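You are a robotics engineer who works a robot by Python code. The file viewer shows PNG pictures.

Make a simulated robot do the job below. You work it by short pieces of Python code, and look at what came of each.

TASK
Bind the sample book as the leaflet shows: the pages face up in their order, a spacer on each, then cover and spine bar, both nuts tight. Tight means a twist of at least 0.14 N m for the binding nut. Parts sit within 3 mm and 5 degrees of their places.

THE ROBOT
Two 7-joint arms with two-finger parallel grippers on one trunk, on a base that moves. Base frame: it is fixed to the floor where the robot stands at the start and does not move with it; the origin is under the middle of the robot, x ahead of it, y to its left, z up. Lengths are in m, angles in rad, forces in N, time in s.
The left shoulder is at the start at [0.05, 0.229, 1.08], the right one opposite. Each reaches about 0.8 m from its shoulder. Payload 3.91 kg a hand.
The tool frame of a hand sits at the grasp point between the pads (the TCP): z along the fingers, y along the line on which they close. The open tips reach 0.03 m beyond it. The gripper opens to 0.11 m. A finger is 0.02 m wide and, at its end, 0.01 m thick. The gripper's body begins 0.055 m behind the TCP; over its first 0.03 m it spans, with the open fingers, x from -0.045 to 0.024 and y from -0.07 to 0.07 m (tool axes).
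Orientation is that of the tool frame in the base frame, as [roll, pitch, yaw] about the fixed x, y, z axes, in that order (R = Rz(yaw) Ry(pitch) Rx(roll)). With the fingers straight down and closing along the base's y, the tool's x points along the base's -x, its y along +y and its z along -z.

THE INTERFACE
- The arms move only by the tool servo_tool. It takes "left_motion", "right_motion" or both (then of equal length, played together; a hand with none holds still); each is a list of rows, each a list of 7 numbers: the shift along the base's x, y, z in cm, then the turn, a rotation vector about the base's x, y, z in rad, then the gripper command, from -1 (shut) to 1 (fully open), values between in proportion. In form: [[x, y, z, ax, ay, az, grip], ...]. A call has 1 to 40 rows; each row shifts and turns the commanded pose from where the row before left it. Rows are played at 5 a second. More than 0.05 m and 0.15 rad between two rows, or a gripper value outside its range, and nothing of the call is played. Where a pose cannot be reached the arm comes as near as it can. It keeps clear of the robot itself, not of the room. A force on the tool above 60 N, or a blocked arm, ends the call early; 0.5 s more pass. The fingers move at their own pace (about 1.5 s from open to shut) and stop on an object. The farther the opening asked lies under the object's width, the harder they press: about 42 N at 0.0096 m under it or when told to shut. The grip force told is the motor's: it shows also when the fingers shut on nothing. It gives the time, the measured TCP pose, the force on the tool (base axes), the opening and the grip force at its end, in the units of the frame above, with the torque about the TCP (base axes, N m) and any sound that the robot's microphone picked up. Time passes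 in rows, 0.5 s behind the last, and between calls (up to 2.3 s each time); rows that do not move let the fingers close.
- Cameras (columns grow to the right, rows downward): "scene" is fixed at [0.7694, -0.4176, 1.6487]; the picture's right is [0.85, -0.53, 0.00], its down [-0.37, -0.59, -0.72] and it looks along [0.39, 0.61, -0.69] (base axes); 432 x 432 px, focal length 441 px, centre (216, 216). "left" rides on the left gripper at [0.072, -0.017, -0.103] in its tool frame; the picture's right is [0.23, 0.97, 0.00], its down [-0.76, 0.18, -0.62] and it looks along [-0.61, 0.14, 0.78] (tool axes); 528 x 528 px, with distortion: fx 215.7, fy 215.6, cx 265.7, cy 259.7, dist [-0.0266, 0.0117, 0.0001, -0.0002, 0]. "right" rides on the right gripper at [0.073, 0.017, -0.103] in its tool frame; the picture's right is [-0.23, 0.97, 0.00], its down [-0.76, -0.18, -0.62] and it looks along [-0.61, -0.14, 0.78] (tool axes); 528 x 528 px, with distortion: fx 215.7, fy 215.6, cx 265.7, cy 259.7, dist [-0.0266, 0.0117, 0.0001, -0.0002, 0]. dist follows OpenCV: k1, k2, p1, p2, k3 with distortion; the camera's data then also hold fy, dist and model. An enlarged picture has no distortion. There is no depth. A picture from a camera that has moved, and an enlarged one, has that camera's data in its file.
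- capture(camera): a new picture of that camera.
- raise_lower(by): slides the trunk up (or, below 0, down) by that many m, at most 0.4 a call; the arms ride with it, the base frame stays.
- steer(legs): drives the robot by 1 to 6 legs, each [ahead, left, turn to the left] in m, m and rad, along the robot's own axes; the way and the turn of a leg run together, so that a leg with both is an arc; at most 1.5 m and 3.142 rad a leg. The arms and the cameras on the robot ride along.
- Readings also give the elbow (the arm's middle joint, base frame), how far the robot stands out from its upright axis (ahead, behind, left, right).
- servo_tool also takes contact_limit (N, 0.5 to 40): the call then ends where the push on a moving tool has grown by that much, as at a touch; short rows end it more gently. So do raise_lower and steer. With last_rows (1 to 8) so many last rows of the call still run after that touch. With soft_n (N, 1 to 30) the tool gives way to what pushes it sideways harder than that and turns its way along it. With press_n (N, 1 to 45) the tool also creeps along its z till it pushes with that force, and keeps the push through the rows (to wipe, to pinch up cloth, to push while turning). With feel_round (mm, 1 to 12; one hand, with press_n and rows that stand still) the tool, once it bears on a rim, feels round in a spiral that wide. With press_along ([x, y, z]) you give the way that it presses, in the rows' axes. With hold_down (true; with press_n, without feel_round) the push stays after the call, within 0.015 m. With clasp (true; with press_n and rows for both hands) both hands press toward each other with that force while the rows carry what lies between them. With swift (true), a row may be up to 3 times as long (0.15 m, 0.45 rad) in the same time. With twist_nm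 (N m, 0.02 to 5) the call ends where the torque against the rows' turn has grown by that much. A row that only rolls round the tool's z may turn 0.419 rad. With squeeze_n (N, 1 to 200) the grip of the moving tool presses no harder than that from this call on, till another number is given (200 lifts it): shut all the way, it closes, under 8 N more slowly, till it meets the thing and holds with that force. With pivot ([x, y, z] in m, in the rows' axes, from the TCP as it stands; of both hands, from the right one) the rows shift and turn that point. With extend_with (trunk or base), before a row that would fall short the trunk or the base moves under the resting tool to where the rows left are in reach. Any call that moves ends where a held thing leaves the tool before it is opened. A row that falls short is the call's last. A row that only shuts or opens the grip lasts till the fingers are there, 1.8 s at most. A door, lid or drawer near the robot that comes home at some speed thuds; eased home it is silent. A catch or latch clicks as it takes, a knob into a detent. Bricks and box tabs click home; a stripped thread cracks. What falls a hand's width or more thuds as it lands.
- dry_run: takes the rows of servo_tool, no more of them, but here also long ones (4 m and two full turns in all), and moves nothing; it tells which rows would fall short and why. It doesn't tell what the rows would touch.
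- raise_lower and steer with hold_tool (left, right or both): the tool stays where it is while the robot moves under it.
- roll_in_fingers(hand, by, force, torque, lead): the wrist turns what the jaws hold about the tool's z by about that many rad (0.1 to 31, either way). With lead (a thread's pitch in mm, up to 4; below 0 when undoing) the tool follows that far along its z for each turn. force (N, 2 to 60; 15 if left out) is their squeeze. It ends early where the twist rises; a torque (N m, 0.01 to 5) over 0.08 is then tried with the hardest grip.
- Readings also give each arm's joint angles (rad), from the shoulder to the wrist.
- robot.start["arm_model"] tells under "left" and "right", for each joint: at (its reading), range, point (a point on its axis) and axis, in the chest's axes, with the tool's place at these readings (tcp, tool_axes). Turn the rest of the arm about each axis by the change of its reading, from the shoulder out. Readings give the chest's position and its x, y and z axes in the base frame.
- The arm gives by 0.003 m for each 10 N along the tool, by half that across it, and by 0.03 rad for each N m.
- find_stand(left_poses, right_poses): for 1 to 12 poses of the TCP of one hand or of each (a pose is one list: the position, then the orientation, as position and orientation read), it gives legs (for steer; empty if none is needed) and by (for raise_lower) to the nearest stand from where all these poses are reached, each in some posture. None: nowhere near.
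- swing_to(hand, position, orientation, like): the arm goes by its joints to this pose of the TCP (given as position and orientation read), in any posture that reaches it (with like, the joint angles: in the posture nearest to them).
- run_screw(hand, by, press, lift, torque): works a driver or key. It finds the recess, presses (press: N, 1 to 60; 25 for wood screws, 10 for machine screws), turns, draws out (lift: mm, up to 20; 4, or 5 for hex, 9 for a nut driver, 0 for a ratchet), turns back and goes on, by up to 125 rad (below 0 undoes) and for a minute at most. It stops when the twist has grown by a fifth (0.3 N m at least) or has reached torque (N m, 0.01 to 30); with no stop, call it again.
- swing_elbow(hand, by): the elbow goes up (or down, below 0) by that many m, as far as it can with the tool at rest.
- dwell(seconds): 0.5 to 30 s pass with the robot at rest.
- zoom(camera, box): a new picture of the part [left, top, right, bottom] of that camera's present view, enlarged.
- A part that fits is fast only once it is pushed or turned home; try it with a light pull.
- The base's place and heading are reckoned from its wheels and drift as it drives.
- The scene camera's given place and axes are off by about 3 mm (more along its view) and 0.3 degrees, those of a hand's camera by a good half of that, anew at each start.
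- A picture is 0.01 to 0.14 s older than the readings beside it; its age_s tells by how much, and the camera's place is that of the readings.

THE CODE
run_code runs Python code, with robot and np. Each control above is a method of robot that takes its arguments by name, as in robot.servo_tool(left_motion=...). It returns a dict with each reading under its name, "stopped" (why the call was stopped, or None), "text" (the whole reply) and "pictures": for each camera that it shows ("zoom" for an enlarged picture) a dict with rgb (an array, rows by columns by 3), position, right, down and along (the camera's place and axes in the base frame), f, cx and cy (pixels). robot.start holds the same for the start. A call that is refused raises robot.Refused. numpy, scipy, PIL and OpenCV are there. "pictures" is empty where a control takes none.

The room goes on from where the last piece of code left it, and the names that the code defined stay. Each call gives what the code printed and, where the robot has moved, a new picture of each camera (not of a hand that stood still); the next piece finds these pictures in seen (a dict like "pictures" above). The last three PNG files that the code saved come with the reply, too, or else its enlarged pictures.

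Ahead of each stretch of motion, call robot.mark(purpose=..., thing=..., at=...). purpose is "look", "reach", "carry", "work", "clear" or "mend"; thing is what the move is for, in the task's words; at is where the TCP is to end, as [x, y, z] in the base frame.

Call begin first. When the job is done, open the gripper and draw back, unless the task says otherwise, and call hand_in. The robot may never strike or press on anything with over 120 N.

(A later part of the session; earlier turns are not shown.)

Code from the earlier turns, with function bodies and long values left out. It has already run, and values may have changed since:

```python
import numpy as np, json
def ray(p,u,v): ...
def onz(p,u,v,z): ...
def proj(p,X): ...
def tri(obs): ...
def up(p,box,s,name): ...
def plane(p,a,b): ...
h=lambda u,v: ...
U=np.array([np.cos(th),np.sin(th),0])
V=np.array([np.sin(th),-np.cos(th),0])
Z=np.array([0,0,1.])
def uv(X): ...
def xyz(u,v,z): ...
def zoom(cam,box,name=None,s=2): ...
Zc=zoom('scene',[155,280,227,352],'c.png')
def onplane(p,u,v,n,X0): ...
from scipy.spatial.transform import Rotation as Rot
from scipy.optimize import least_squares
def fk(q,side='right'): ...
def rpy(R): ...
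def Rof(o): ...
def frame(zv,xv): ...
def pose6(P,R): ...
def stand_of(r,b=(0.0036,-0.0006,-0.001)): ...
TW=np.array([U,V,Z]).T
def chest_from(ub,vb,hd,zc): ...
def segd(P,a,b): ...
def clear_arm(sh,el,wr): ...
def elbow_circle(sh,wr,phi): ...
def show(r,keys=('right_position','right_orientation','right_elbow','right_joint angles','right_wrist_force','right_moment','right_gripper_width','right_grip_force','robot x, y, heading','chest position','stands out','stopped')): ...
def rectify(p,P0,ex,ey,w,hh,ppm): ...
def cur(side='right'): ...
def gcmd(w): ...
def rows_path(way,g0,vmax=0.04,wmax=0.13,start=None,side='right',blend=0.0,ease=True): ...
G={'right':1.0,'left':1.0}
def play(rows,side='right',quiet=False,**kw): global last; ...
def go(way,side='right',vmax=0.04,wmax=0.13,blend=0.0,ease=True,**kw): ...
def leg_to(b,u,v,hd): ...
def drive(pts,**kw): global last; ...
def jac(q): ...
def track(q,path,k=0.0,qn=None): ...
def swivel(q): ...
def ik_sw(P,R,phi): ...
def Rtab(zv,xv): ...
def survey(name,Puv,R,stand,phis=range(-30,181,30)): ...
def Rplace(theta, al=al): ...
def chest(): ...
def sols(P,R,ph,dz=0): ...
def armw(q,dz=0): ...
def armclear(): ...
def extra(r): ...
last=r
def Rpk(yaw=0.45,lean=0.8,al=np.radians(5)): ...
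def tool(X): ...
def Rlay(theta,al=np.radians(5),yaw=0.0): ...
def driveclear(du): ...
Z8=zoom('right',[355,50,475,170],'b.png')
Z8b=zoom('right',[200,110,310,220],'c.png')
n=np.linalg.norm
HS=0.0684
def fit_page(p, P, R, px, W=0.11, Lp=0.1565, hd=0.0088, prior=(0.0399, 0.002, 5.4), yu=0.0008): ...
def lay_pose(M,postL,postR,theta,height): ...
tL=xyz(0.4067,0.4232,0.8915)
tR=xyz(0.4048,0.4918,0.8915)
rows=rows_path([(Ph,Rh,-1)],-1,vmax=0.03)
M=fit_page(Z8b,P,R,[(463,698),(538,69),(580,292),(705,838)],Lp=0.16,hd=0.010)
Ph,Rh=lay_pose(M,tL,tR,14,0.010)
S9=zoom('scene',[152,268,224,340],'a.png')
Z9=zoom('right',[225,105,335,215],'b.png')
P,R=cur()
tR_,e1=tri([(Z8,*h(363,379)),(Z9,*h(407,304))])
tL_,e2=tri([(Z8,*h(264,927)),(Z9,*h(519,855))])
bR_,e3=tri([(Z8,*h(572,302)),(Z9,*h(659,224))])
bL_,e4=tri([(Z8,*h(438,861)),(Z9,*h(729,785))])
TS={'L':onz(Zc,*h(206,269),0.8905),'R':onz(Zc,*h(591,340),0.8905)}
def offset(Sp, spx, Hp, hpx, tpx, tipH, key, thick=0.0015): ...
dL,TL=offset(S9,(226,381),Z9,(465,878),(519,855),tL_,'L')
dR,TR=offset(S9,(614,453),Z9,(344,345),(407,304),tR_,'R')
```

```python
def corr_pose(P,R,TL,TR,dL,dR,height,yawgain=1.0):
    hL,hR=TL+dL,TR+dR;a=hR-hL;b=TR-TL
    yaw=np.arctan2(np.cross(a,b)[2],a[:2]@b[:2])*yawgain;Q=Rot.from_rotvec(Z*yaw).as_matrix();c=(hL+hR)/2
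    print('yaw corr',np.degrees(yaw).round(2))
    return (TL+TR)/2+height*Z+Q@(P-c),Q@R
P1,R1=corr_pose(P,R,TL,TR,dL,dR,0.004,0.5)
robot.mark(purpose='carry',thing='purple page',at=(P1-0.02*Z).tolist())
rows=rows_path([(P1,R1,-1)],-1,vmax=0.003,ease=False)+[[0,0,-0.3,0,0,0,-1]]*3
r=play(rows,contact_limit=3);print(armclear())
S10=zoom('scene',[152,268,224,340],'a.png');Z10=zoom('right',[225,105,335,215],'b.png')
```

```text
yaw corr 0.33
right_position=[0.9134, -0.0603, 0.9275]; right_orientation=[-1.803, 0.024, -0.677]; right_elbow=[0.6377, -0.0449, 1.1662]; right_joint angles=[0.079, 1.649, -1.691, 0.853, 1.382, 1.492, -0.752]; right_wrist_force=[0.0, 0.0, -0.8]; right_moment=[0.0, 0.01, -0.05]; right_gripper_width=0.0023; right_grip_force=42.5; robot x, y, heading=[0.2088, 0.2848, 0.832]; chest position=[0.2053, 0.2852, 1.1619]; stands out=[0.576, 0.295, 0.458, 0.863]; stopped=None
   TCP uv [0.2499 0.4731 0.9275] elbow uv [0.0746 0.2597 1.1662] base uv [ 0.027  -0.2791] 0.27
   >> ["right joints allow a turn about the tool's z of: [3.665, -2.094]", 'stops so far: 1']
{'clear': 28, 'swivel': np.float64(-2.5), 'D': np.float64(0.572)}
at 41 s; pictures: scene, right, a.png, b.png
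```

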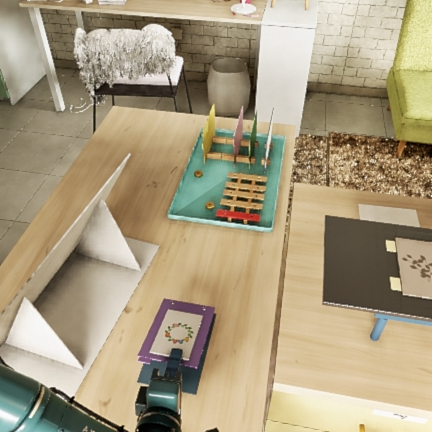

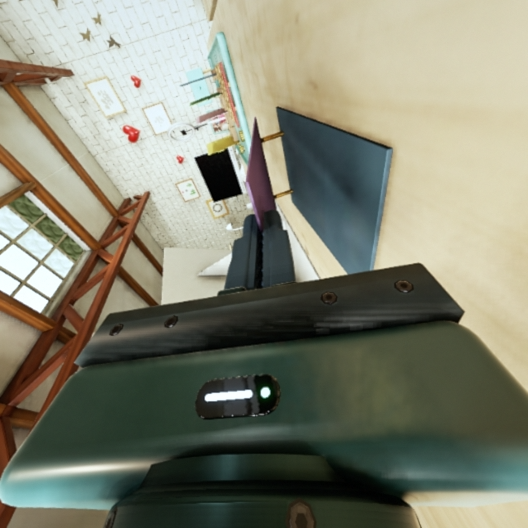

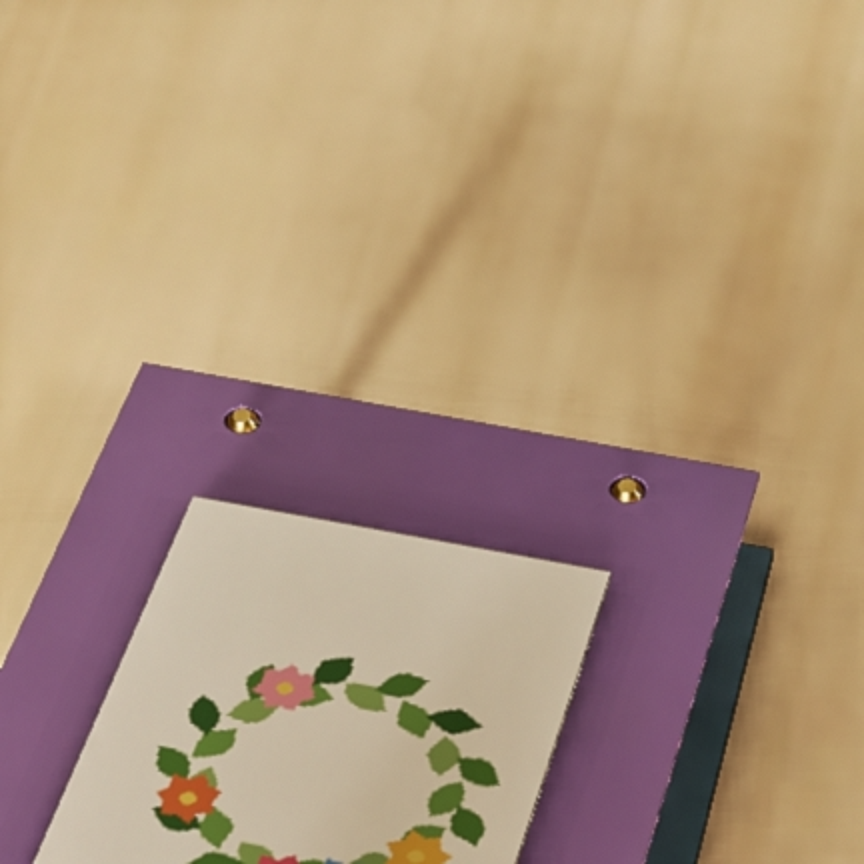

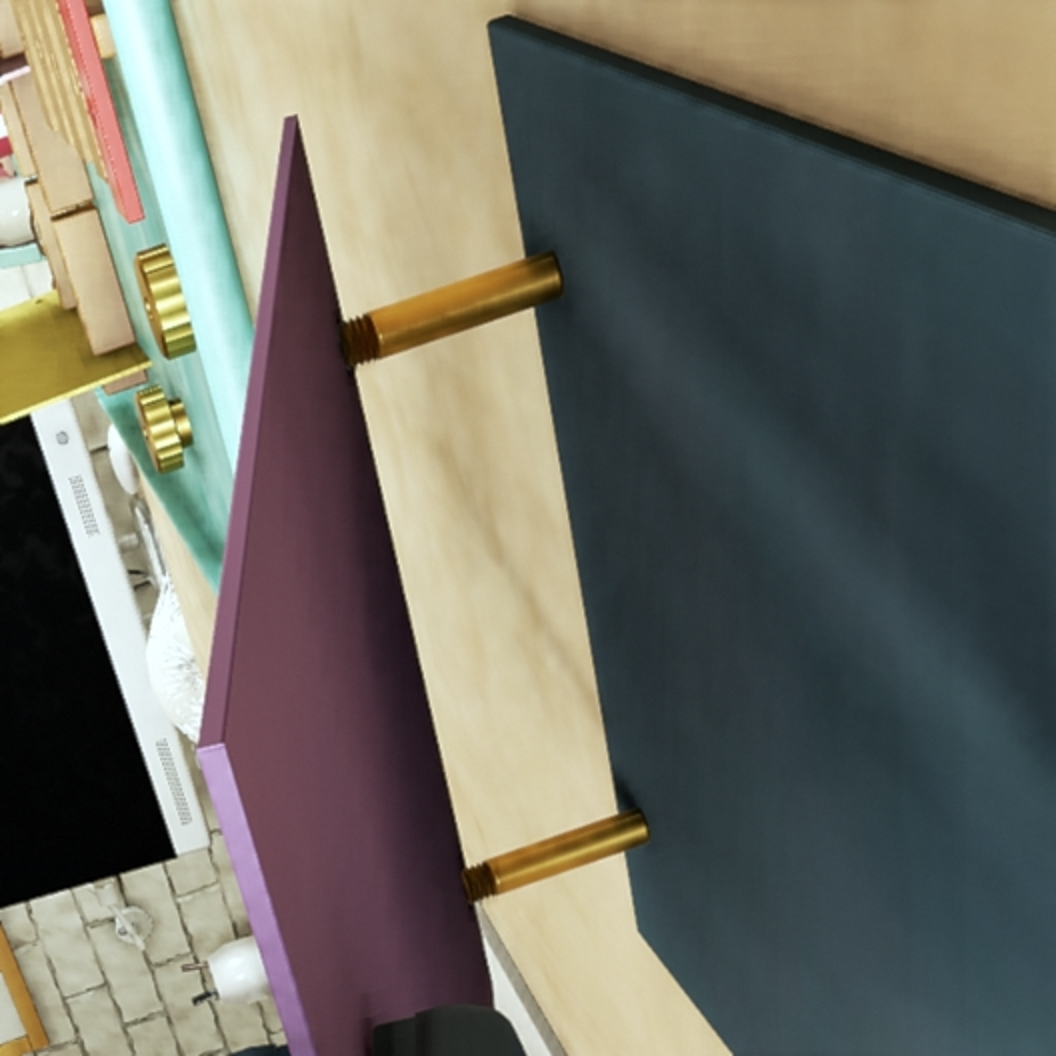

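```python
def pitch(R,deg,axis):  # tip further down
    return Rot.from_rotvec(axis*np.radians(deg)).as_matrix()@R
def release_way(P,R,TL,TR,zstack,down=0.010,edge=0.150,tab=0.0):
    E=TR-TL;E[2]=0;E/=n(E);Lh=np.cross(Z,E);c=(TL+TR)/2
    th0=np.degrees(np.arcsin(-R[2,2]));ax=np.cross(Z,Lh)
    R2=pitch(R,31-th0,ax);w=0.019
    tip=lambda Rr,w:Rr@np.array([0,w/2,0.029])
    lat=(P+tip(R,0)-c)@E
    def at(back,z): X=c-Lh*back+E*lat;X[2]=z;return X
    A=P-down*Z
    B=at(edge+tab-0.011,zstack+0.0155)-tip(R2,w);C=at(edge+tab+0.014,zstack+0.017)-tip(R2,w)
    return [(A,R,-1)],[(B,R2,gcmd(w)),(C,R2,gcmd(w))]
P,R=cur();zb=0.8627
w1,w2=release_way(P,R,TL,TR,zb)
def bodylow(P,R): return min((P+R@np.array([x,y,z]))[2] for x in(-0.045,0.024) for y in(-0.062,0.062) for z in(-0.055,-0.12))
rows1=rows_path(w1,-1,vmax=0.004,ease=False)
rows2=[[0,0,0,0,0,0,gcmd(0.014)]]+rows_path(w2,gcmd(0.014),vmax=0.008,wmax=0.05,start=w1[0][:2],blend=0.5)
print([ (uv(w[0]),round(bodylow(w[0],w[1]),4)) for w in w1+w2],len(rows1),len(rows2))
Pk,Rk=w1[0][:2];lows=[]
for x in rows2: Pk=Pk+np.array(x[:3])/100;Rk=Rot.from_rotvec(x[3:6]).as_matrix()@Rk;lows.append(round(bodylow(Pk,Rk),3))
print(lows,robot.dry_run(right_motion=rows1+rows2)['text'])
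r=play(rows1,contact_limit=3)
if not r['stopped']:
    robot.mark(purpose='clear',thing='purple page',at=w2[-1][0].tolist())
    r=play(rows2);print(armclear())
S11=zoom('scene',[120,285,240,405],'a.png')
```

```text
[(array([0.2499, 0.4731, 0.9175]), np.float64(0.8693)), (array([0.2442, 0.4729, 0.9012]), np.float64(0.8751)), (array([0.2192, 0.4722, 0.9027]), np.float64(0.8766))] 3 12
[np.float64(0.869), np.float64(0.87), np.float64(0.87), np.float64(0.871), np.float64(0.872), np.float64(0.873), np.float64(0.874), np.float64(0.875), np.float64(0.875), np.float64(0.876), np.float64(0.876), np.float64(0.877)] every row is in reach
right_position=[0.914, -0.0615, 0.9166]; right_orientation=[-1.805, 0.024, -0.677]; right_elbow=[0.6343, -0.0427, 1.1561]; right_joint angles=[0.075, 1.613, -1.695, 0.813, 1.389, 1.494, -0.749]; right_wrist_force=[-0.8, 0.2, 0.9]; right_moment=[-0.02, 0.07, 0.01]; right_gripper_width=0.0023; right_grip_force=41.5; robot x, y, heading=[0.2088, 0.2848, 0.832]; chest position=[0.2054, 0.2851, 1.1619]; stands out=[0.576, 0.295, 0.458, 0.864]; stopped=None
   TCP uv [0.2494 0.4744 0.9166] elbow uv [0.0739 0.2558 1.1561] base uv [ 0.027  -0.2791] 0.27
   >> ["right joints allow a turn about the tool's z of: [3.665, -2.094]", 'stops so far: 1']
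right_position=[0.8921, -0.0816, 0.9035]; right_orientation=[-2.108, 0.054, -0.689]; right_elbow=[0.6303, -0.0414, 1.1943]; right_joint angles=[0.035, 1.74, -1.674, 0.937, 1.162, 1.312, -0.682]; right_wrist_force=[-0.4, -0.1, -0.5]; right_moment=[0.02, -0.01, -0.01]; right_gripper_width=0.0182; right_grip_force=0.2; robot x, y, heading=[0.2088, 0.2848, 0.832]; chest position=[0.2054, 0.2852, 1.1619]; stands out=[0.576, 0.295, 0.458, 0.862]; stopped=None
   TCP uv [0.2198 0.4719 0.9035] elbow uv [0.0722 0.2519 1.1943] base uv [ 0.027  -0.2791] 0.27
   >> ["right joints allow a turn about the tool's z of: [3.665, -2.269]", 'stops so far: 1']
{'clear': 44, 'swivel': np.float64(-4.0), 'D': np.float64(0.562)}
at 45 s; pictures: scene, right, a.png
```

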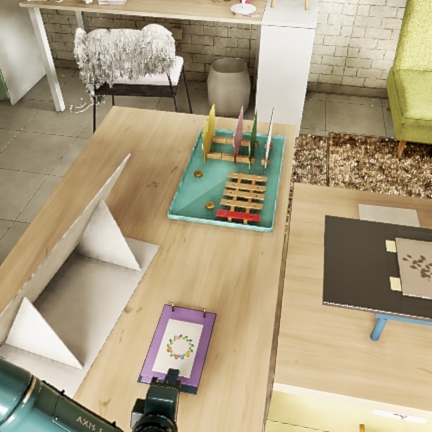

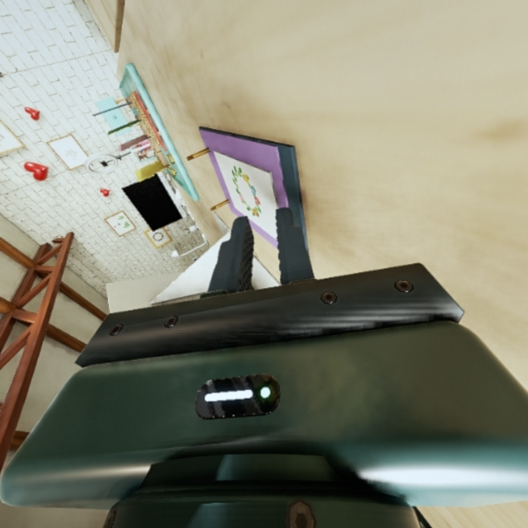

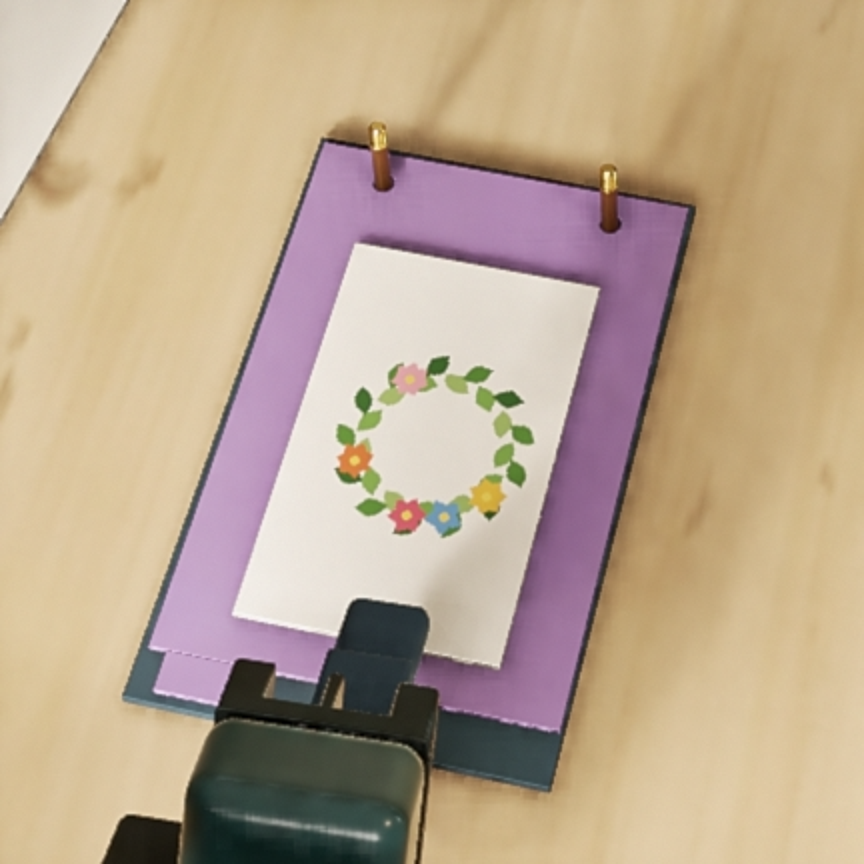

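```python
Bc=[onz(S11,*h(*q),0.860) for q in[(320,138),(695,206),(552,788),(123,695)]]
eB=(Bc[1]-Bc[0])+(Bc[2]-Bc[3]);eB/=n(eB);lB=np.cross(eB,Z)
def onboard(p,qs,z):
    X=np.array([onz(p,*h(*q),z) for q in qs])-(Bc[0]+Bc[1])/2
    return np.c_[X@lB,X@eB].round(4)
print(onboard(S11,[(320,138),(695,206),(552,788),(123,695)],0.860));print(onboard(S11,[(323,141),(690,208),(559,730),(149,648)],0.8615))
Rdown=Rtab([0,0,-1],[0,1,0])
for ub in(0.42,0.5,0.56,0.62):
    survey('top',(.396,.458,.898),Rdown,(ub,-0.275,0,1.163),range(-45,16,15))
survey('s1',(.746,.523,.895),Rdown,(0.56,-0.275,0,1.163),range(-15,31,15))
```

```text
[[ 0.0002 -0.0569]
 [-0.0002  0.0569]
 [ 0.176   0.0579]
 [ 0.1757 -0.0562]]
[[ 0.002  -0.0553]
 [ 0.0018  0.0559]
 [ 0.1617  0.0562]
 [ 0.1628 -0.0534]]
top (0.42, -0.275, 0, 1.163) D 0.515
    -45 [ 2.37  1.15  1.57  1.27  0.98  1.   -0.68] 24
    -45 [-0.77  1.99 -1.57  1.27  0.98  1.   -0.68] 24
    -30 [ 2.74  1.14  1.44  1.27  0.69  0.89 -0.55] 37
    -30 [-0.4   2.   -1.7   1.27  0.69  0.89 -0.55] 37
    -15 [-0.05  2.03 -1.81  1.27  0.36  0.81 -0.36] 44
    0 [ 0.27  2.07 -1.88  1.27  0.    0.78 -0.15] 47
    15 [ 0.56  2.12 -1.92  1.27 -0.36  0.81  0.07] 44
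top (0.5, -0.275, 0, 1.163) D 0.532
    -45 [ 2.76  1.29  1.16  1.16  0.95  1.04 -0.77] 21
    -45 [-0.39  1.85 -1.98  1.16  0.95  1.04 -0.77] 21
    -30 [ 0.01  1.92 -2.14  1.16  0.66  0.93 -0.65] 32
    -15 [ 0.32  2.   -2.2   1.16  0.34  0.86 -0.49] 37
    0 [ 0.57  2.09 -2.21  1.16 -0.    0.84 -0.3 ] 38
    15 [ 0.79  2.17 -2.17  1.16 -0.34  0.86 -0.11] 34
top (0.56, -0.275, 0, 1.163) D 0.553
    -15 [ 0.64  2.01 -2.53  1.01  0.32  0.94 -0.56] 27
    0 [ 0.8   2.1  -2.45  1.01 -0.    0.92 -0.4 ] 27
    15 [ 0.96  2.2  -2.35  1.01 -0.32  0.94 -0.24] 22
top (0.62, -0.275, 0, 1.163) D 0.579
    15 [ 1.15  2.21 -2.53  0.79 -0.3   1.05 -0.38] 4
s1 (0.56, -0.275, 0, 1.163) D 0.59
    -15 [2.1  1.21 2.38 0.66 0.29 1.12 0.14] 85
    -15 [-1.04  1.94 -0.76  0.66  0.29  1.12  0.14] 85
    0 [ 2.26  1.27  2.47  0.66 -0.    1.1   0.23] 70
    0 [-0.88  1.87 -0.67  0.66 -0.    1.1   0.23] 70
    15 [ 2.45  1.34  2.54  0.66 -0.29  1.12  0.33] 53
    15 [-0.69  1.81 -0.6   0.66 -0.29  1.12  0.33] 53
    30 [ 2.69  1.41  2.56  0.66 -0.57  1.15  0.42] 34
    30 [-0.46  1.74 -0.59  0.66 -0.57  1.15  0.42] 34
at 45 s; pictures: none, as the robot has not moved
```

```python
Rd=Rot.from_rotvec(Z*np.radians(-0.8)).as_matrix()@Rdown
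def base_uv(): return uv(list(last['robot x, y, heading'][:2])+[0])[:2]
ub=0.655;du=ub-base_uv()[0]
P,R=cur()
Pc=xyz(0.748-du,0.520,0.985)
way=[(P+0.03*Z-0.012*U,pitch(R,8,np.cross(Z,U)),gcmd(0.025)),(Pc,Rd,gcmd(0.033))]
rows=rows_path(way,G['right'],blend=0.8);print(len(rows),robot.dry_run(right_motion=rows)['text'])
robot.mark(purpose='reach',thing='spacer',at=xyz(0.748,0.523,0.985).tolist())
r=play(rows);print(armclear(),driveclear(du))
if driveclear(du)>40 and not r['stopped']:
    r=drive([(ub,-0.275,0.0)]);print(armclear())
    Z12=zoom('right',[170,170,370,370],'a.png')
```

```text
9 every row is in reach
right_position=[0.8605, -0.1878, 0.9857]; right_orientation=[3.141, 0.001, -0.757]; right_elbow=[0.6645, 0.027, 1.2615]; right_joint angles=[-0.6, 2.033, -1.449, 0.822, 0.522, 1.225, -0.11]; right_wrist_force=[0.2, -0.4, -0.4]; right_moment=[0.03, -0.04, 0.04]; right_gripper_width=0.0329; right_grip_force=0.0; robot x, y, heading=[0.2088, 0.2848, 0.832]; chest position=[0.2054, 0.285, 1.1618]; stands out=[0.576, 0.295, 0.458, 0.903]; stopped=None
   TCP uv [0.1202 0.5205 0.9857] elbow uv [0.1457 0.2308 1.2615] base uv [ 0.027  -0.2791] 0.27
   >> ["right joints allow a turn about the tool's z of: [3.316, -3.142]", 'stops so far: 1']
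{'clear': 71, 'swivel': np.float64(-28.1), 'D': np.float64(0.575)} 67
right_position=[1.2846, 0.2637, 0.9854]; right_orientation=[3.141, -0.001, -0.757]; right_elbow=[1.092, 0.4788, 1.2615]; right_joint angles=[-0.599, 2.033, -1.45, 0.822, 0.522, 1.225, -0.112]; right_wrist_force=[0.0, -0.1, 0.2]; right_moment=[0.03, -0.04, 0.0]; right_gripper_width=0.0329; right_grip_force=0.1; robot x, y, heading=[0.6312, 0.7338, 0.832]; chest position=[0.6305, 0.736, 1.1621]; stands out=[0.576, 0.295, 0.458, 0.903]; stopped=None
   TCP uv [0.7396 0.527  0.9854] elbow uv [0.7676 0.2397 1.2615] base uv [ 0.6434 -0.2721] 0.27
[[0.628, -0.006, -0.005]] 50.5 ['stops so far: 1']
{'clear': 163, 'swivel': np.float64(-28.1), 'D': np.float64(0.575)}
at 50 s; pictures: scene, right, left, a.png
```

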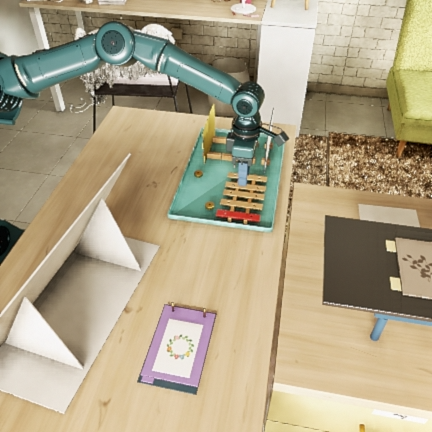

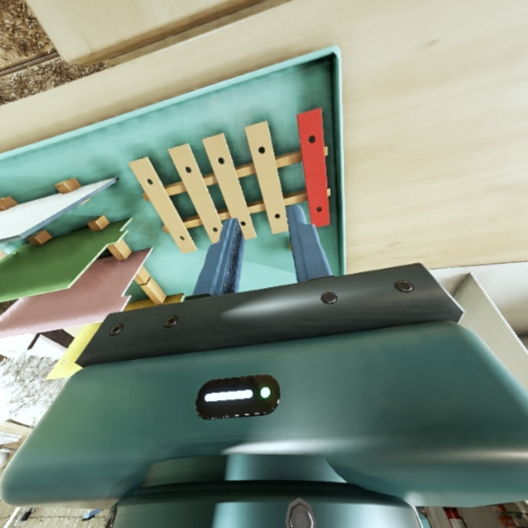

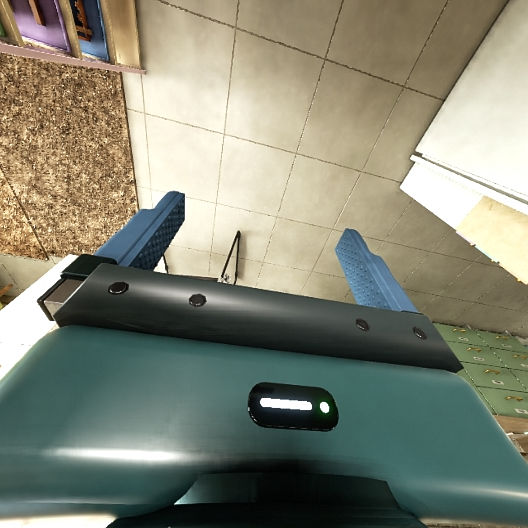

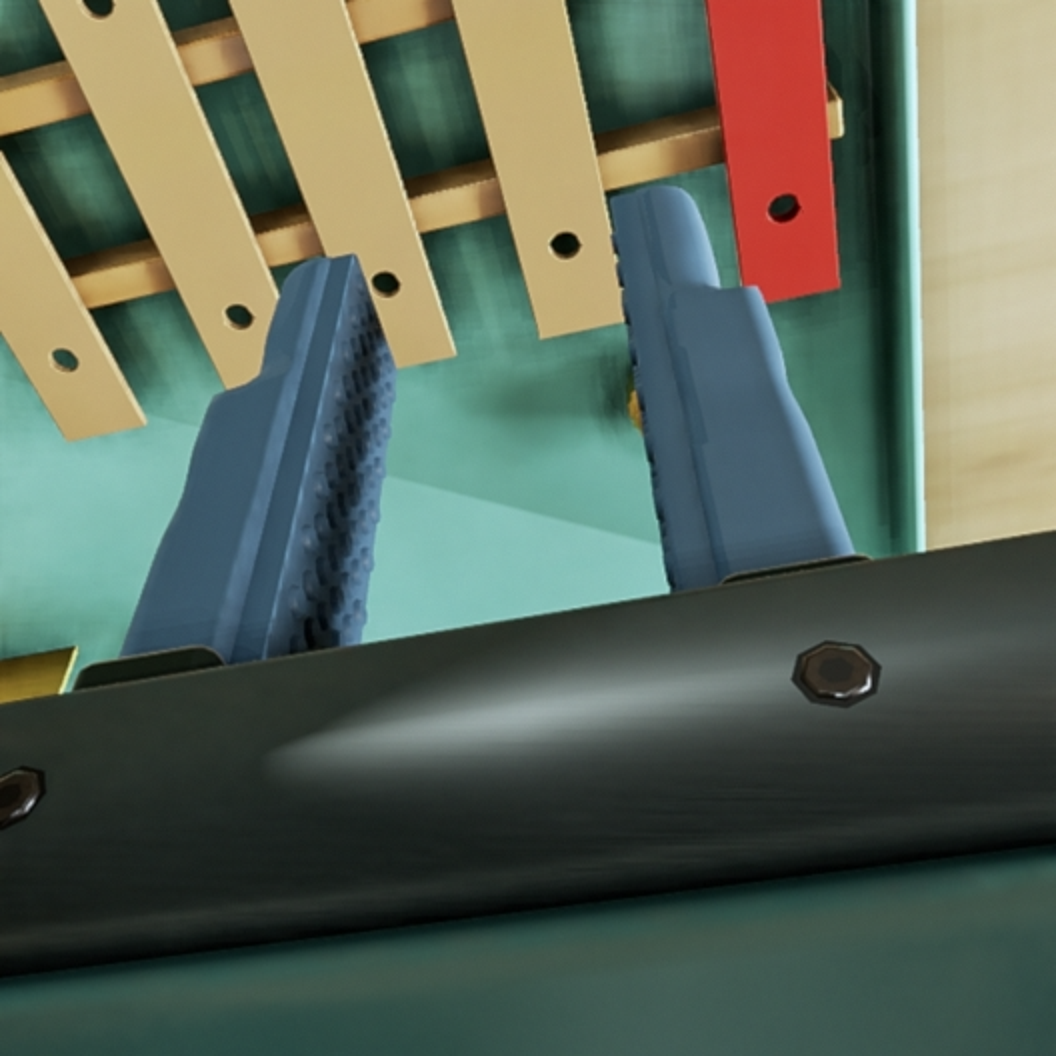

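```python
Z12=zoom('right',[205,105,345,245],'a.png')
```

```text
at 50 s; pictures: a.png
```

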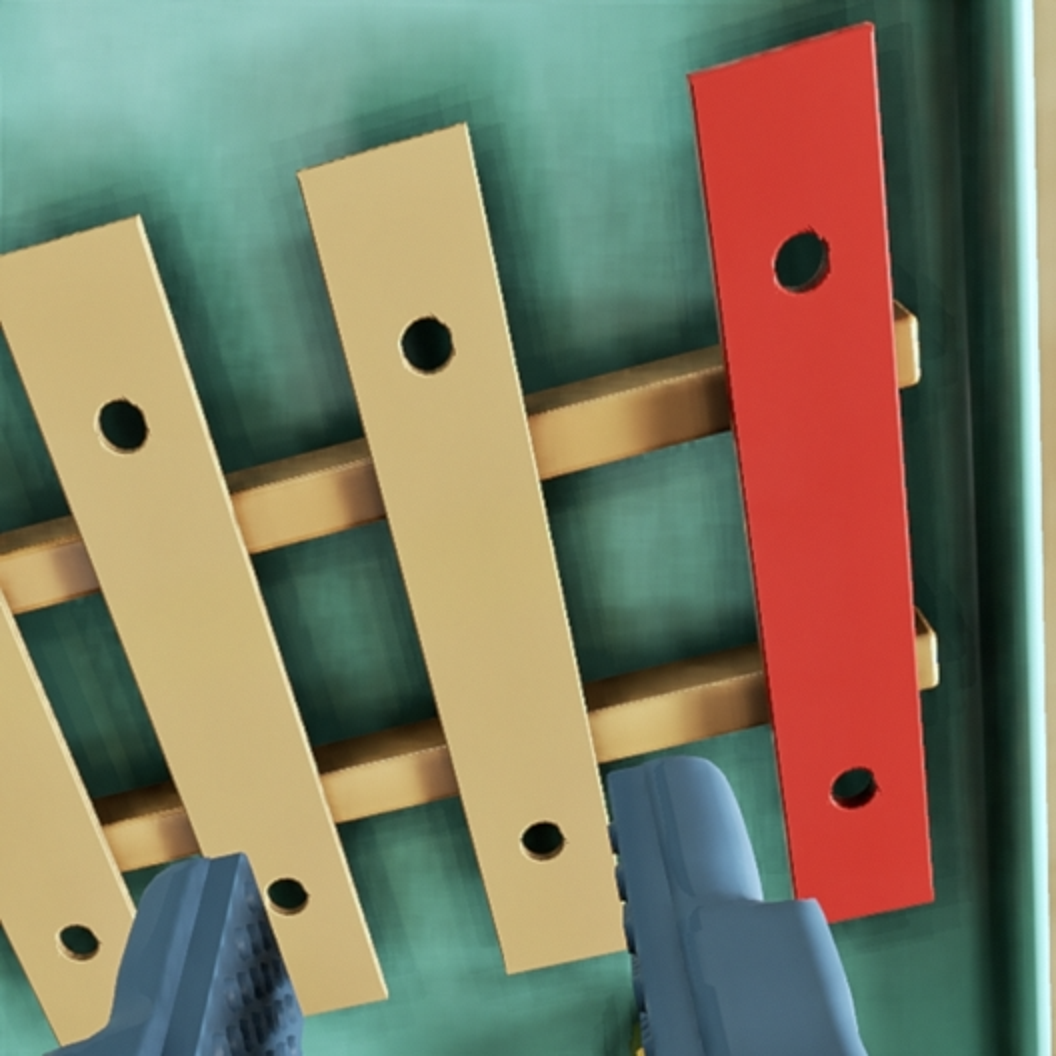

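```python
HS=0.0681
def pair(p,a,b,z=None):
    if z is None:
        d=n(onz(p,*h(*a),0.87)-onz(p,*h(*b),0.87));z=p['position'][2]-(p['position'][2]-0.87)*HS/d
    A,B=onz(p,*h(*a),z),onz(p,*h(*b),z);e=uv(B)-uv(A)
    print('L',uv(A),'R',uv(B),'yaw',np.degrees(np.arctan2((B-A)@U,(B-A)@V)).round(2),'len',n(A-B).round(4));return A,B
sL,sR=pair(Z12,(543,841),(428,346));pair(Z12,(287,896),(122,426));pair(Z12,(854,788),(802,261))
c=[onz(Z12,*h(*q),sL[2]) for q in[(299,173),(467,125),(507,974)]];print('w',n(c[0]-c[1]),'l',n(c[0]-c[2]))
print('rails',[uv(onz(Z12,*h(*q),sL[2]-0.0015)) for q in[(600,395),(605,460),(650,700),(650,750)]])
```

```text
L [0.7352 0.4903 0.8735] R [0.735  0.5584 0.8735] yaw -0.23 len 0.0681
L [0.7745 0.4908 0.8735] R [0.7743 0.5589 0.8735] yaw -0.17 len 0.0681
L [0.6904 0.489  0.8759] R [0.6902 0.5571 0.8759] yaw -0.16 len 0.0681
w 0.01976764324786534 l 0.11004312285535452
rails [array([0.7157, 0.5476, 0.872 ]), array([0.7165, 0.5399, 0.872 ]), array([0.7163, 0.5071, 0.872 ]), array([0.7175, 0.4998, 0.872 ])]
at 50 s; pictures: none, as the robot has not moved
```

```python
P,R=cur()
for q in[(245,853),(608,772)]: print('tip',tool(onplane(Z12,*h(*q),R[:,2],P+0.029*R[:,2])))
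def strip_grasp(A,B,depth=0.005):
    Rg=frame(-Z,B-A);return (A+B)/2+Z*(0.029-depth)+0.0007*Rg[:,1],Rg
Pg,Rg=strip_grasp(sL,sR)
robot.mark(purpose='reach',thing='spacer',at=Pg.tolist())
rows=rows_path([(Pg+0.03*Z,Rg,G['right']),(Pg+0.012*Z,Rg,G['right'])],G['right'],vmax=0.025)
rows+=rows_path([(Pg,Rg,G['right'])],G['right'],vmax=0.006,start=(Pg+0.012*Z,Rg),ease=False)
r=play(rows);print(armclear(),uv(Pg))
Z13=zoom('right',[190,110,350,270],'a.png')
```

```text
tip [ 0.0106 -0.0169  0.029 ]
tip [0.0108 0.0165 0.029 ]
right_position=[1.2805, 0.2613, 0.8976]; right_orientation=[3.138, -0.003, -0.749]; right_elbow=[1.0934, 0.4592, 1.2161]; right_joint angles=[-0.702, 1.887, -1.22, 0.805, 0.419, 1.061, -0.089]; right_wrist_force=[0.7, -0.3, 0.1]; right_moment=[0.02, 0.01, -0.01]; right_gripper_width=0.0329; right_grip_force=0.1; robot x, y, heading=[0.6315, 0.7341, 0.832]; chest position=[0.6299, 0.7363, 1.1612]; stands out=[0.576, 0.295, 0.458, 0.9]; stopped=None
   TCP uv [0.7351 0.5257 0.8976] elbow uv [0.7541 0.254  1.2161] base uv [ 0.6438 -0.2721] 0.27
   >> ["right joints allow a turn about the tool's z of: [3.142, -3.142]", 'stops so far: 1']
{'clear': 130, 'swivel': np.float64(-21.1), 'D': np.float64(0.577)} [0.7344 0.5244 0.8975]
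at 53 s; pictures: scene, right, a.png
```

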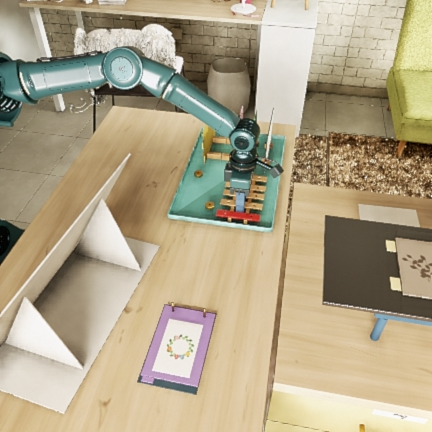

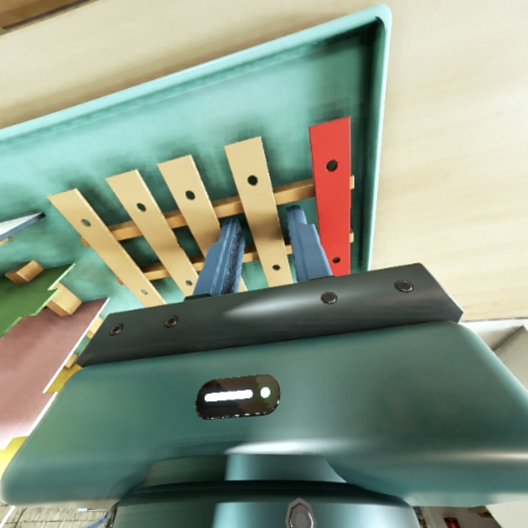

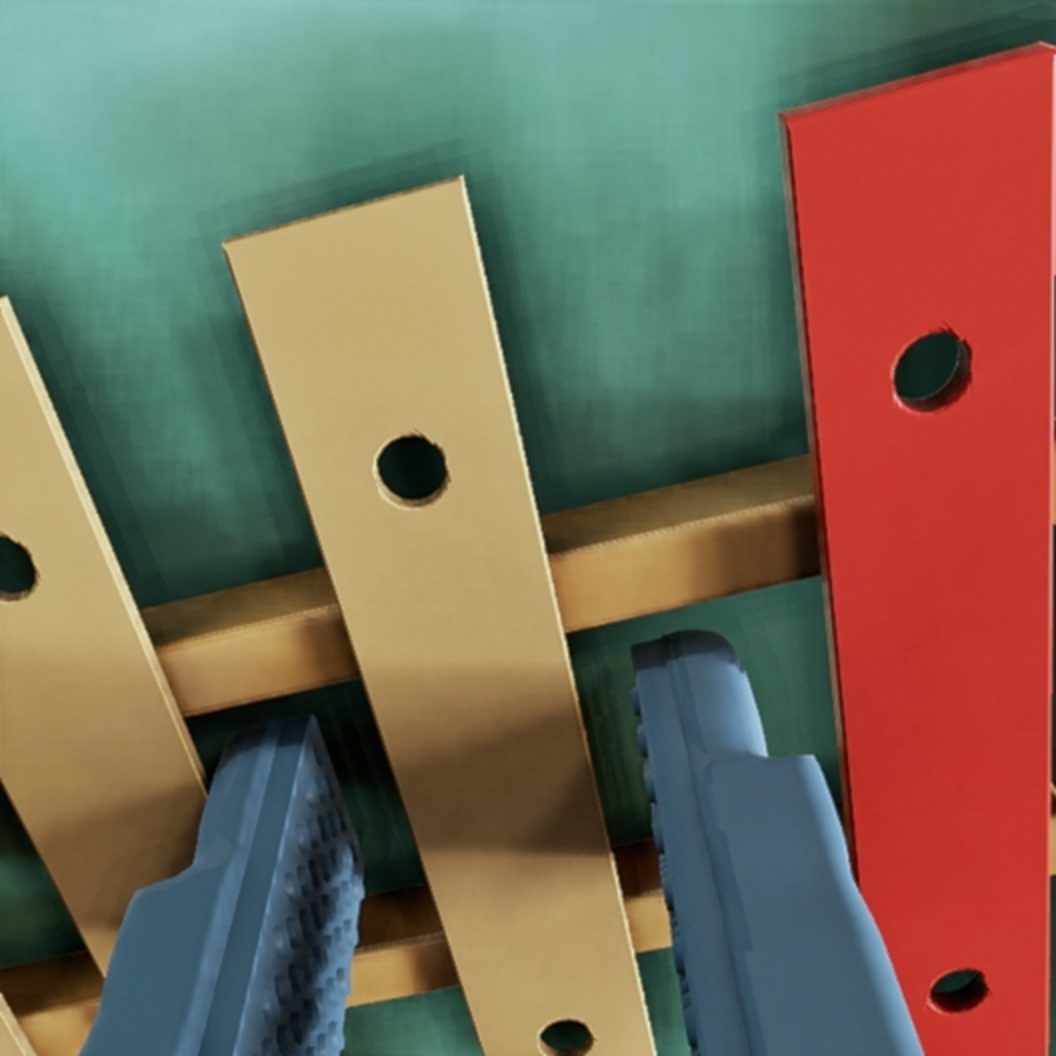

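```python
P,R=cur()
def camR(p): 
    return np.array([p['right'],p['down'],p['along']]).T
print('cam in tool',tool(seen['right']['position']),(R.T@camR(seen['right'])).round(3))
a,b=pair(Z13,(566,1039),(412,471));print(tool(a),tool(b))
for q in[(311,716),(633,648)]: print('tip',tool(onplane(Z13,*h(*q),R[:,2],P+0.029*R[:,2])))
```

```text
cam in tool [ 0.0725  0.0161 -0.1026] [[-0.226 -0.76  -0.609]
 [ 0.974 -0.176 -0.141]
 [ 0.    -0.625  0.781]]
L [0.736  0.491  0.8743] R [0.7359 0.5591 0.8743] yaw -0.13 len 0.0681
[-0.0347 -0.0008  0.0232] [ 0.0334 -0.001   0.0234]
tip [ 0.0097 -0.0187  0.029 ]
tip [0.0096 0.0152 0.029 ]
at 53 s; pictures: none, as the robot has not moved
```

```python
robot.mark(purpose='reach',thing='spacer',at=P.tolist())
r=play([[0,0,0,0,0,0,-1.0]],squeeze_n=15)
Z14=zoom('right',[190,125,350,285],'a.png')
```

```text
right_position=[1.2805, 0.2611, 0.8978]; right_orientation=[3.14, -0.003, -0.749]; right_elbow=[1.0934, 0.4592, 1.2161]; right_joint angles=[-0.702, 1.887, -1.222, 0.805, 0.419, 1.061, -0.089]; right_wrist_force=[-0.7, 0.6, 0.0]; right_moment=[0.0, -0.01, -0.01]; right_gripper_width=0.0193; right_grip_force=12.3; robot x, y, heading=[0.6315, 0.7341, 0.832]; chest position=[0.6298, 0.7363, 1.1612]; stands out=[0.576, 0.295, 0.458, 0.901]; stopped=None
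   TCP uv [0.7349 0.5258 0.8978] elbow uv [0.7541 0.254  1.2161] base uv [ 0.6438 -0.2721] 0.27
   >> ["right joints allow a turn about the tool's z of: [3.142, -3.142]", 'stops so far: 1']
at 54 s; pictures: scene, right, a.png
```

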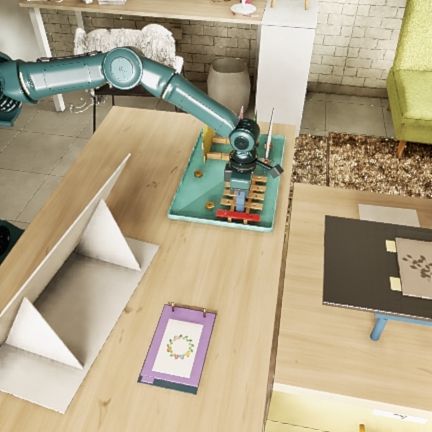

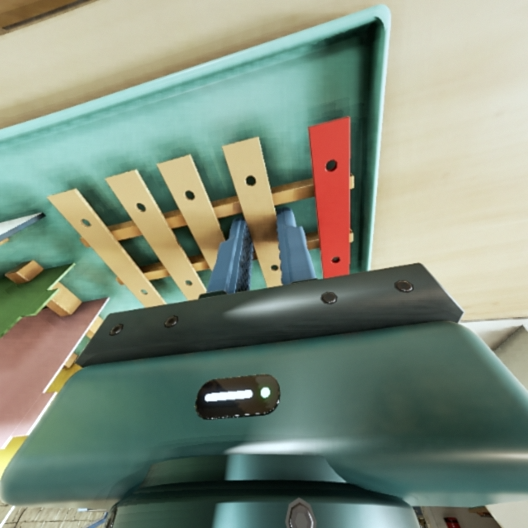

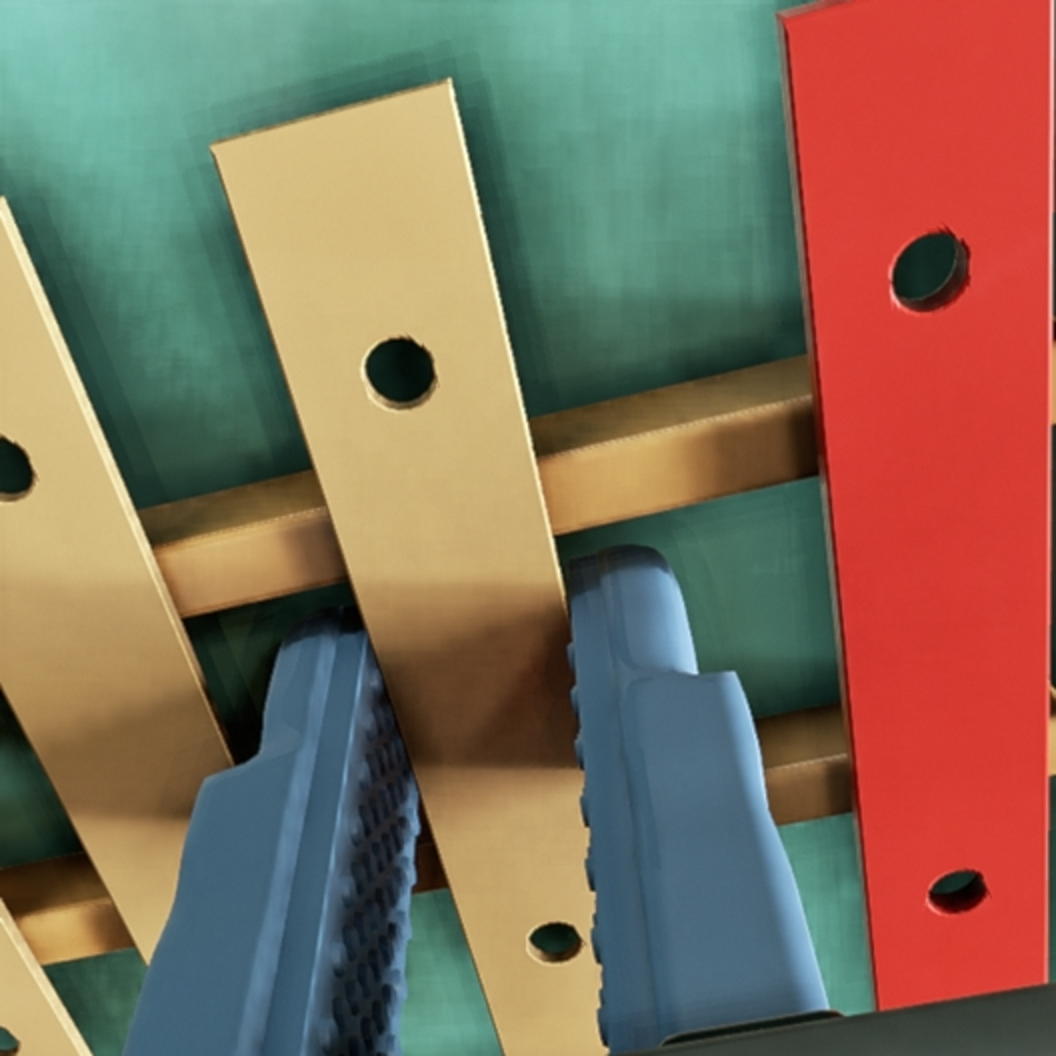

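```python
P,R=cur()
ub=0.385;du=ub-base_uv()[0]
Rs=Rot.from_rotvec(Z*np.radians(-1.8)).as_matrix()@Rdown
Pc=xyz(0.445-du,0.46,0.975)
rows=rows_path([(P+0.03*Z,R,-1),(Pc,Rs,-1)],-1,vmax=0.03,blend=0.8);print(len(rows),robot.dry_run(right_motion=rows)['text'])
robot.mark(purpose='carry',thing='spacer',at=xyz(0.396,0.458,0.895).tolist())
r=play(rows);print(armclear(),driveclear(du))
if driveclear(du)>40 and not r['stopped']:
    r=drive([(ub,-0.277,0.0)]);print(armclear())
    Z15=zoom('right',[200,120,370,290],'a.png')
```

```text
5 every row is in reach
right_position=[1.2091, 0.2825, 0.9757]; right_orientation=[-3.138, -0.004, -0.773]; right_elbow=[1.078, 0.5082, 1.3198]; right_joint angles=[-0.476, 2.238, -1.566, 1.335, 0.581, 0.984, -0.309]; right_wrist_force=[-1.3, -0.1, 1.6]; right_moment=[0.0, -0.05, 0.02]; right_gripper_width=0.0193; right_grip_force=13.2; robot x, y, heading=[0.6315, 0.7341, 0.832]; chest position=[0.6297, 0.7363, 1.1607]; stands out=[0.576, 0.295, 0.458, 0.833]; stopped=None
   TCP uv [0.7024 0.4587 0.9757] elbow uv [0.7798 0.2095 1.3198] base uv [ 0.6438 -0.2721] 0.27
   >> ["right joints allow a turn about the tool's z of: [3.491, -3.491]", 'stops so far: 1']
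{'clear': 138, 'swivel': np.float64(-27.0), 'D': np.float64(0.504)} 71
right_position=[1.0279, 0.0926, 0.9765]; right_orientation=[-3.139, 0.003, -0.778]; right_elbow=[0.8949, 0.3141, 1.3188]; right_joint angles=[-0.48, 2.234, -1.564, 1.33, 0.579, 0.988, -0.307]; right_wrist_force=[0.9, 0.8, -0.1]; right_moment=[-0.01, -0.03, 0.02]; right_gripper_width=0.0193; right_grip_force=12.3; robot x, y, heading=[0.4523, 0.5419, 0.829]; chest position=[0.4483, 0.5469, 1.1608]; stands out=[0.576, 0.295, 0.458, 0.834]; stopped=None
   TCP uv [0.4399 0.4539 0.9765] elbow uv [0.513  0.2061 1.3188] base uv [ 0.3811 -0.2739] 0.1
[[-0.259, 0.006, -0.005]] 57.6 ['stops so far: 1']
{'clear': 76, 'swivel': np.float64(-27.2), 'D': np.float64(0.505)}
at 58 s; pictures: scene, right, left, a.png
```

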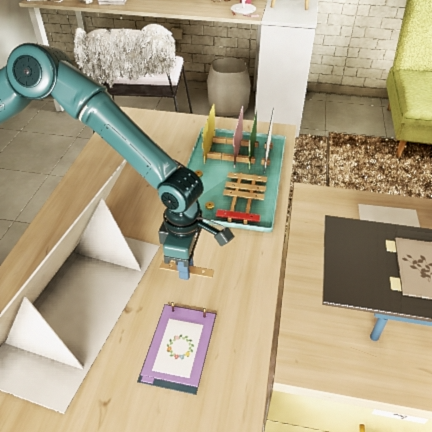

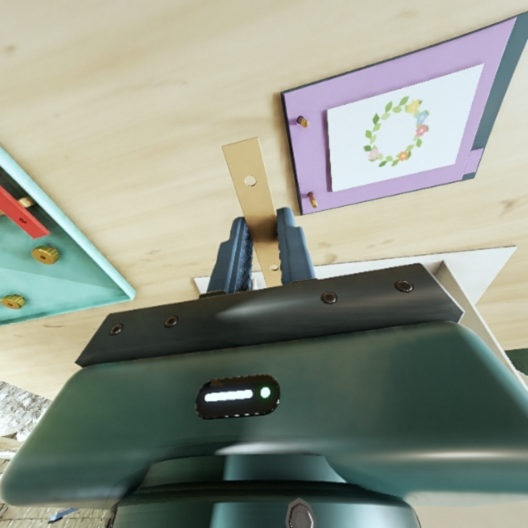

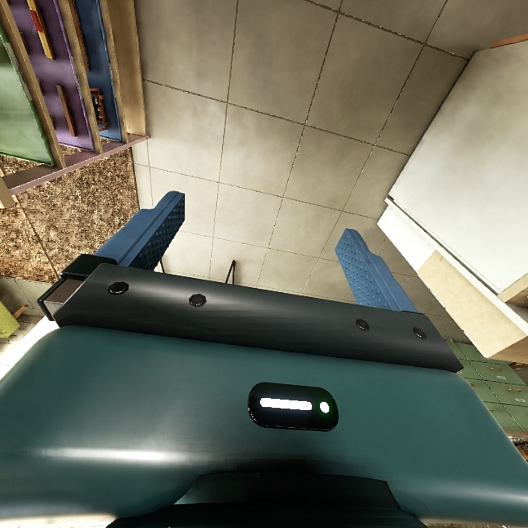

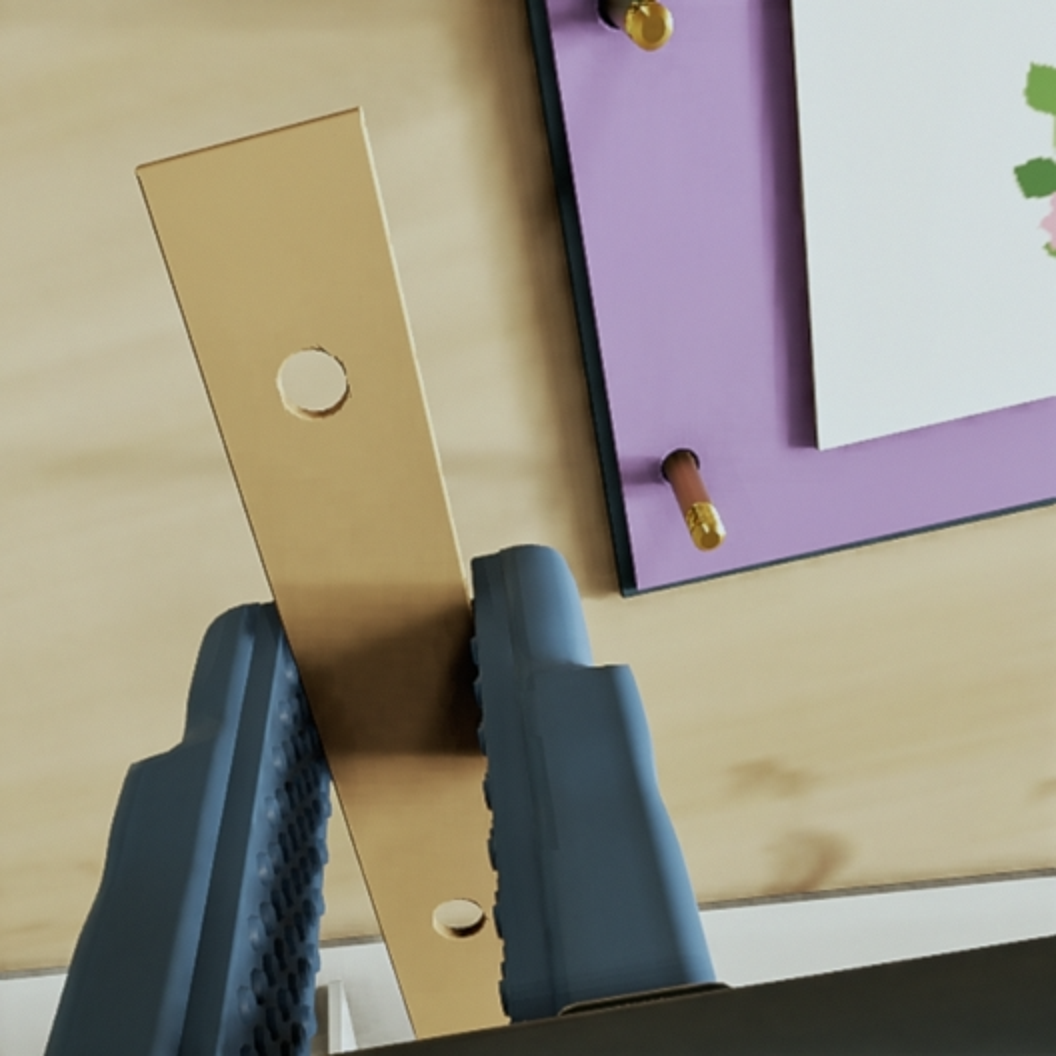

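```python
P,R=cur()
hL,hR=pair(Z15,(459,918),(313,383));tL,tR=pair(Z15,(709,534),(651,28))
print(tool(hL),tool(hR))
def onto(P,R,hL,hR,tL,tR,height):
    a=hR-hL;b=tR-tL;yaw=np.arctan2(np.cross(a,b)[2],a[:2]@b[:2]);Q=Rot.from_rotvec(Z*yaw).as_matrix()
    print('yaw',np.degrees(yaw).round(2));return (tL+tR)/2+height*Z+Q@(P-(hL+hR)/2),Q@R
Ph,Rh=onto(P,R,hL,hR,tL,tR,0.0015+0.004);print(uv(Ph))
for ph in(-30,-15,0):
    for q in sols(Ph,Rh,ph):
        pts=armw(q)[2];print(ph,q.round(2),int(1000*clear_arm(pts[1],pts[3],pts[5])))
```

```text
L [0.4418 0.4188 0.9523] R [0.4394 0.4869 0.9523] yaw -2.02 len 0.0681
L [0.3977 0.4294 0.8869] R [0.3964 0.4975 0.8869] yaw -1.04 len 0.0681
[-0.0351 -0.0006  0.0243] [ 0.033  -0.0006  0.0241]
yaw 0.98
[0.3964 0.4645 0.9166]
-30 [ 2.64  1.09  1.55  1.24  0.67  0.94 -0.43] 45
-30 [-0.5   2.05 -1.59  1.24  0.67  0.94 -0.43] 45
-15 [ 2.96  1.08  1.48  1.24  0.35  0.87 -0.26] 53
-15 [-0.18  2.06 -1.66  1.24  0.35  0.87 -0.26] 53
0 [ 0.13  2.08 -1.72  1.24  0.    0.84 -0.06] 57
at 58 s; pictures: none, as the robot has not moved
```

```python
Z15b=zoom('right',[235,85,370,220],'a.png');S15=zoom('scene',[150,250,222,322],'b.png')
print(last['chest axes'],last['chest position'])
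```

```text
[[0.6756, 0.7373, 0.0004], [-0.7373, 0.6756, 0.0], [-0.0002, -0.0003, 1.0]] [0.4483, 0.5469, 1.1608]
at 58 s; pictures: a.png, b.png
```

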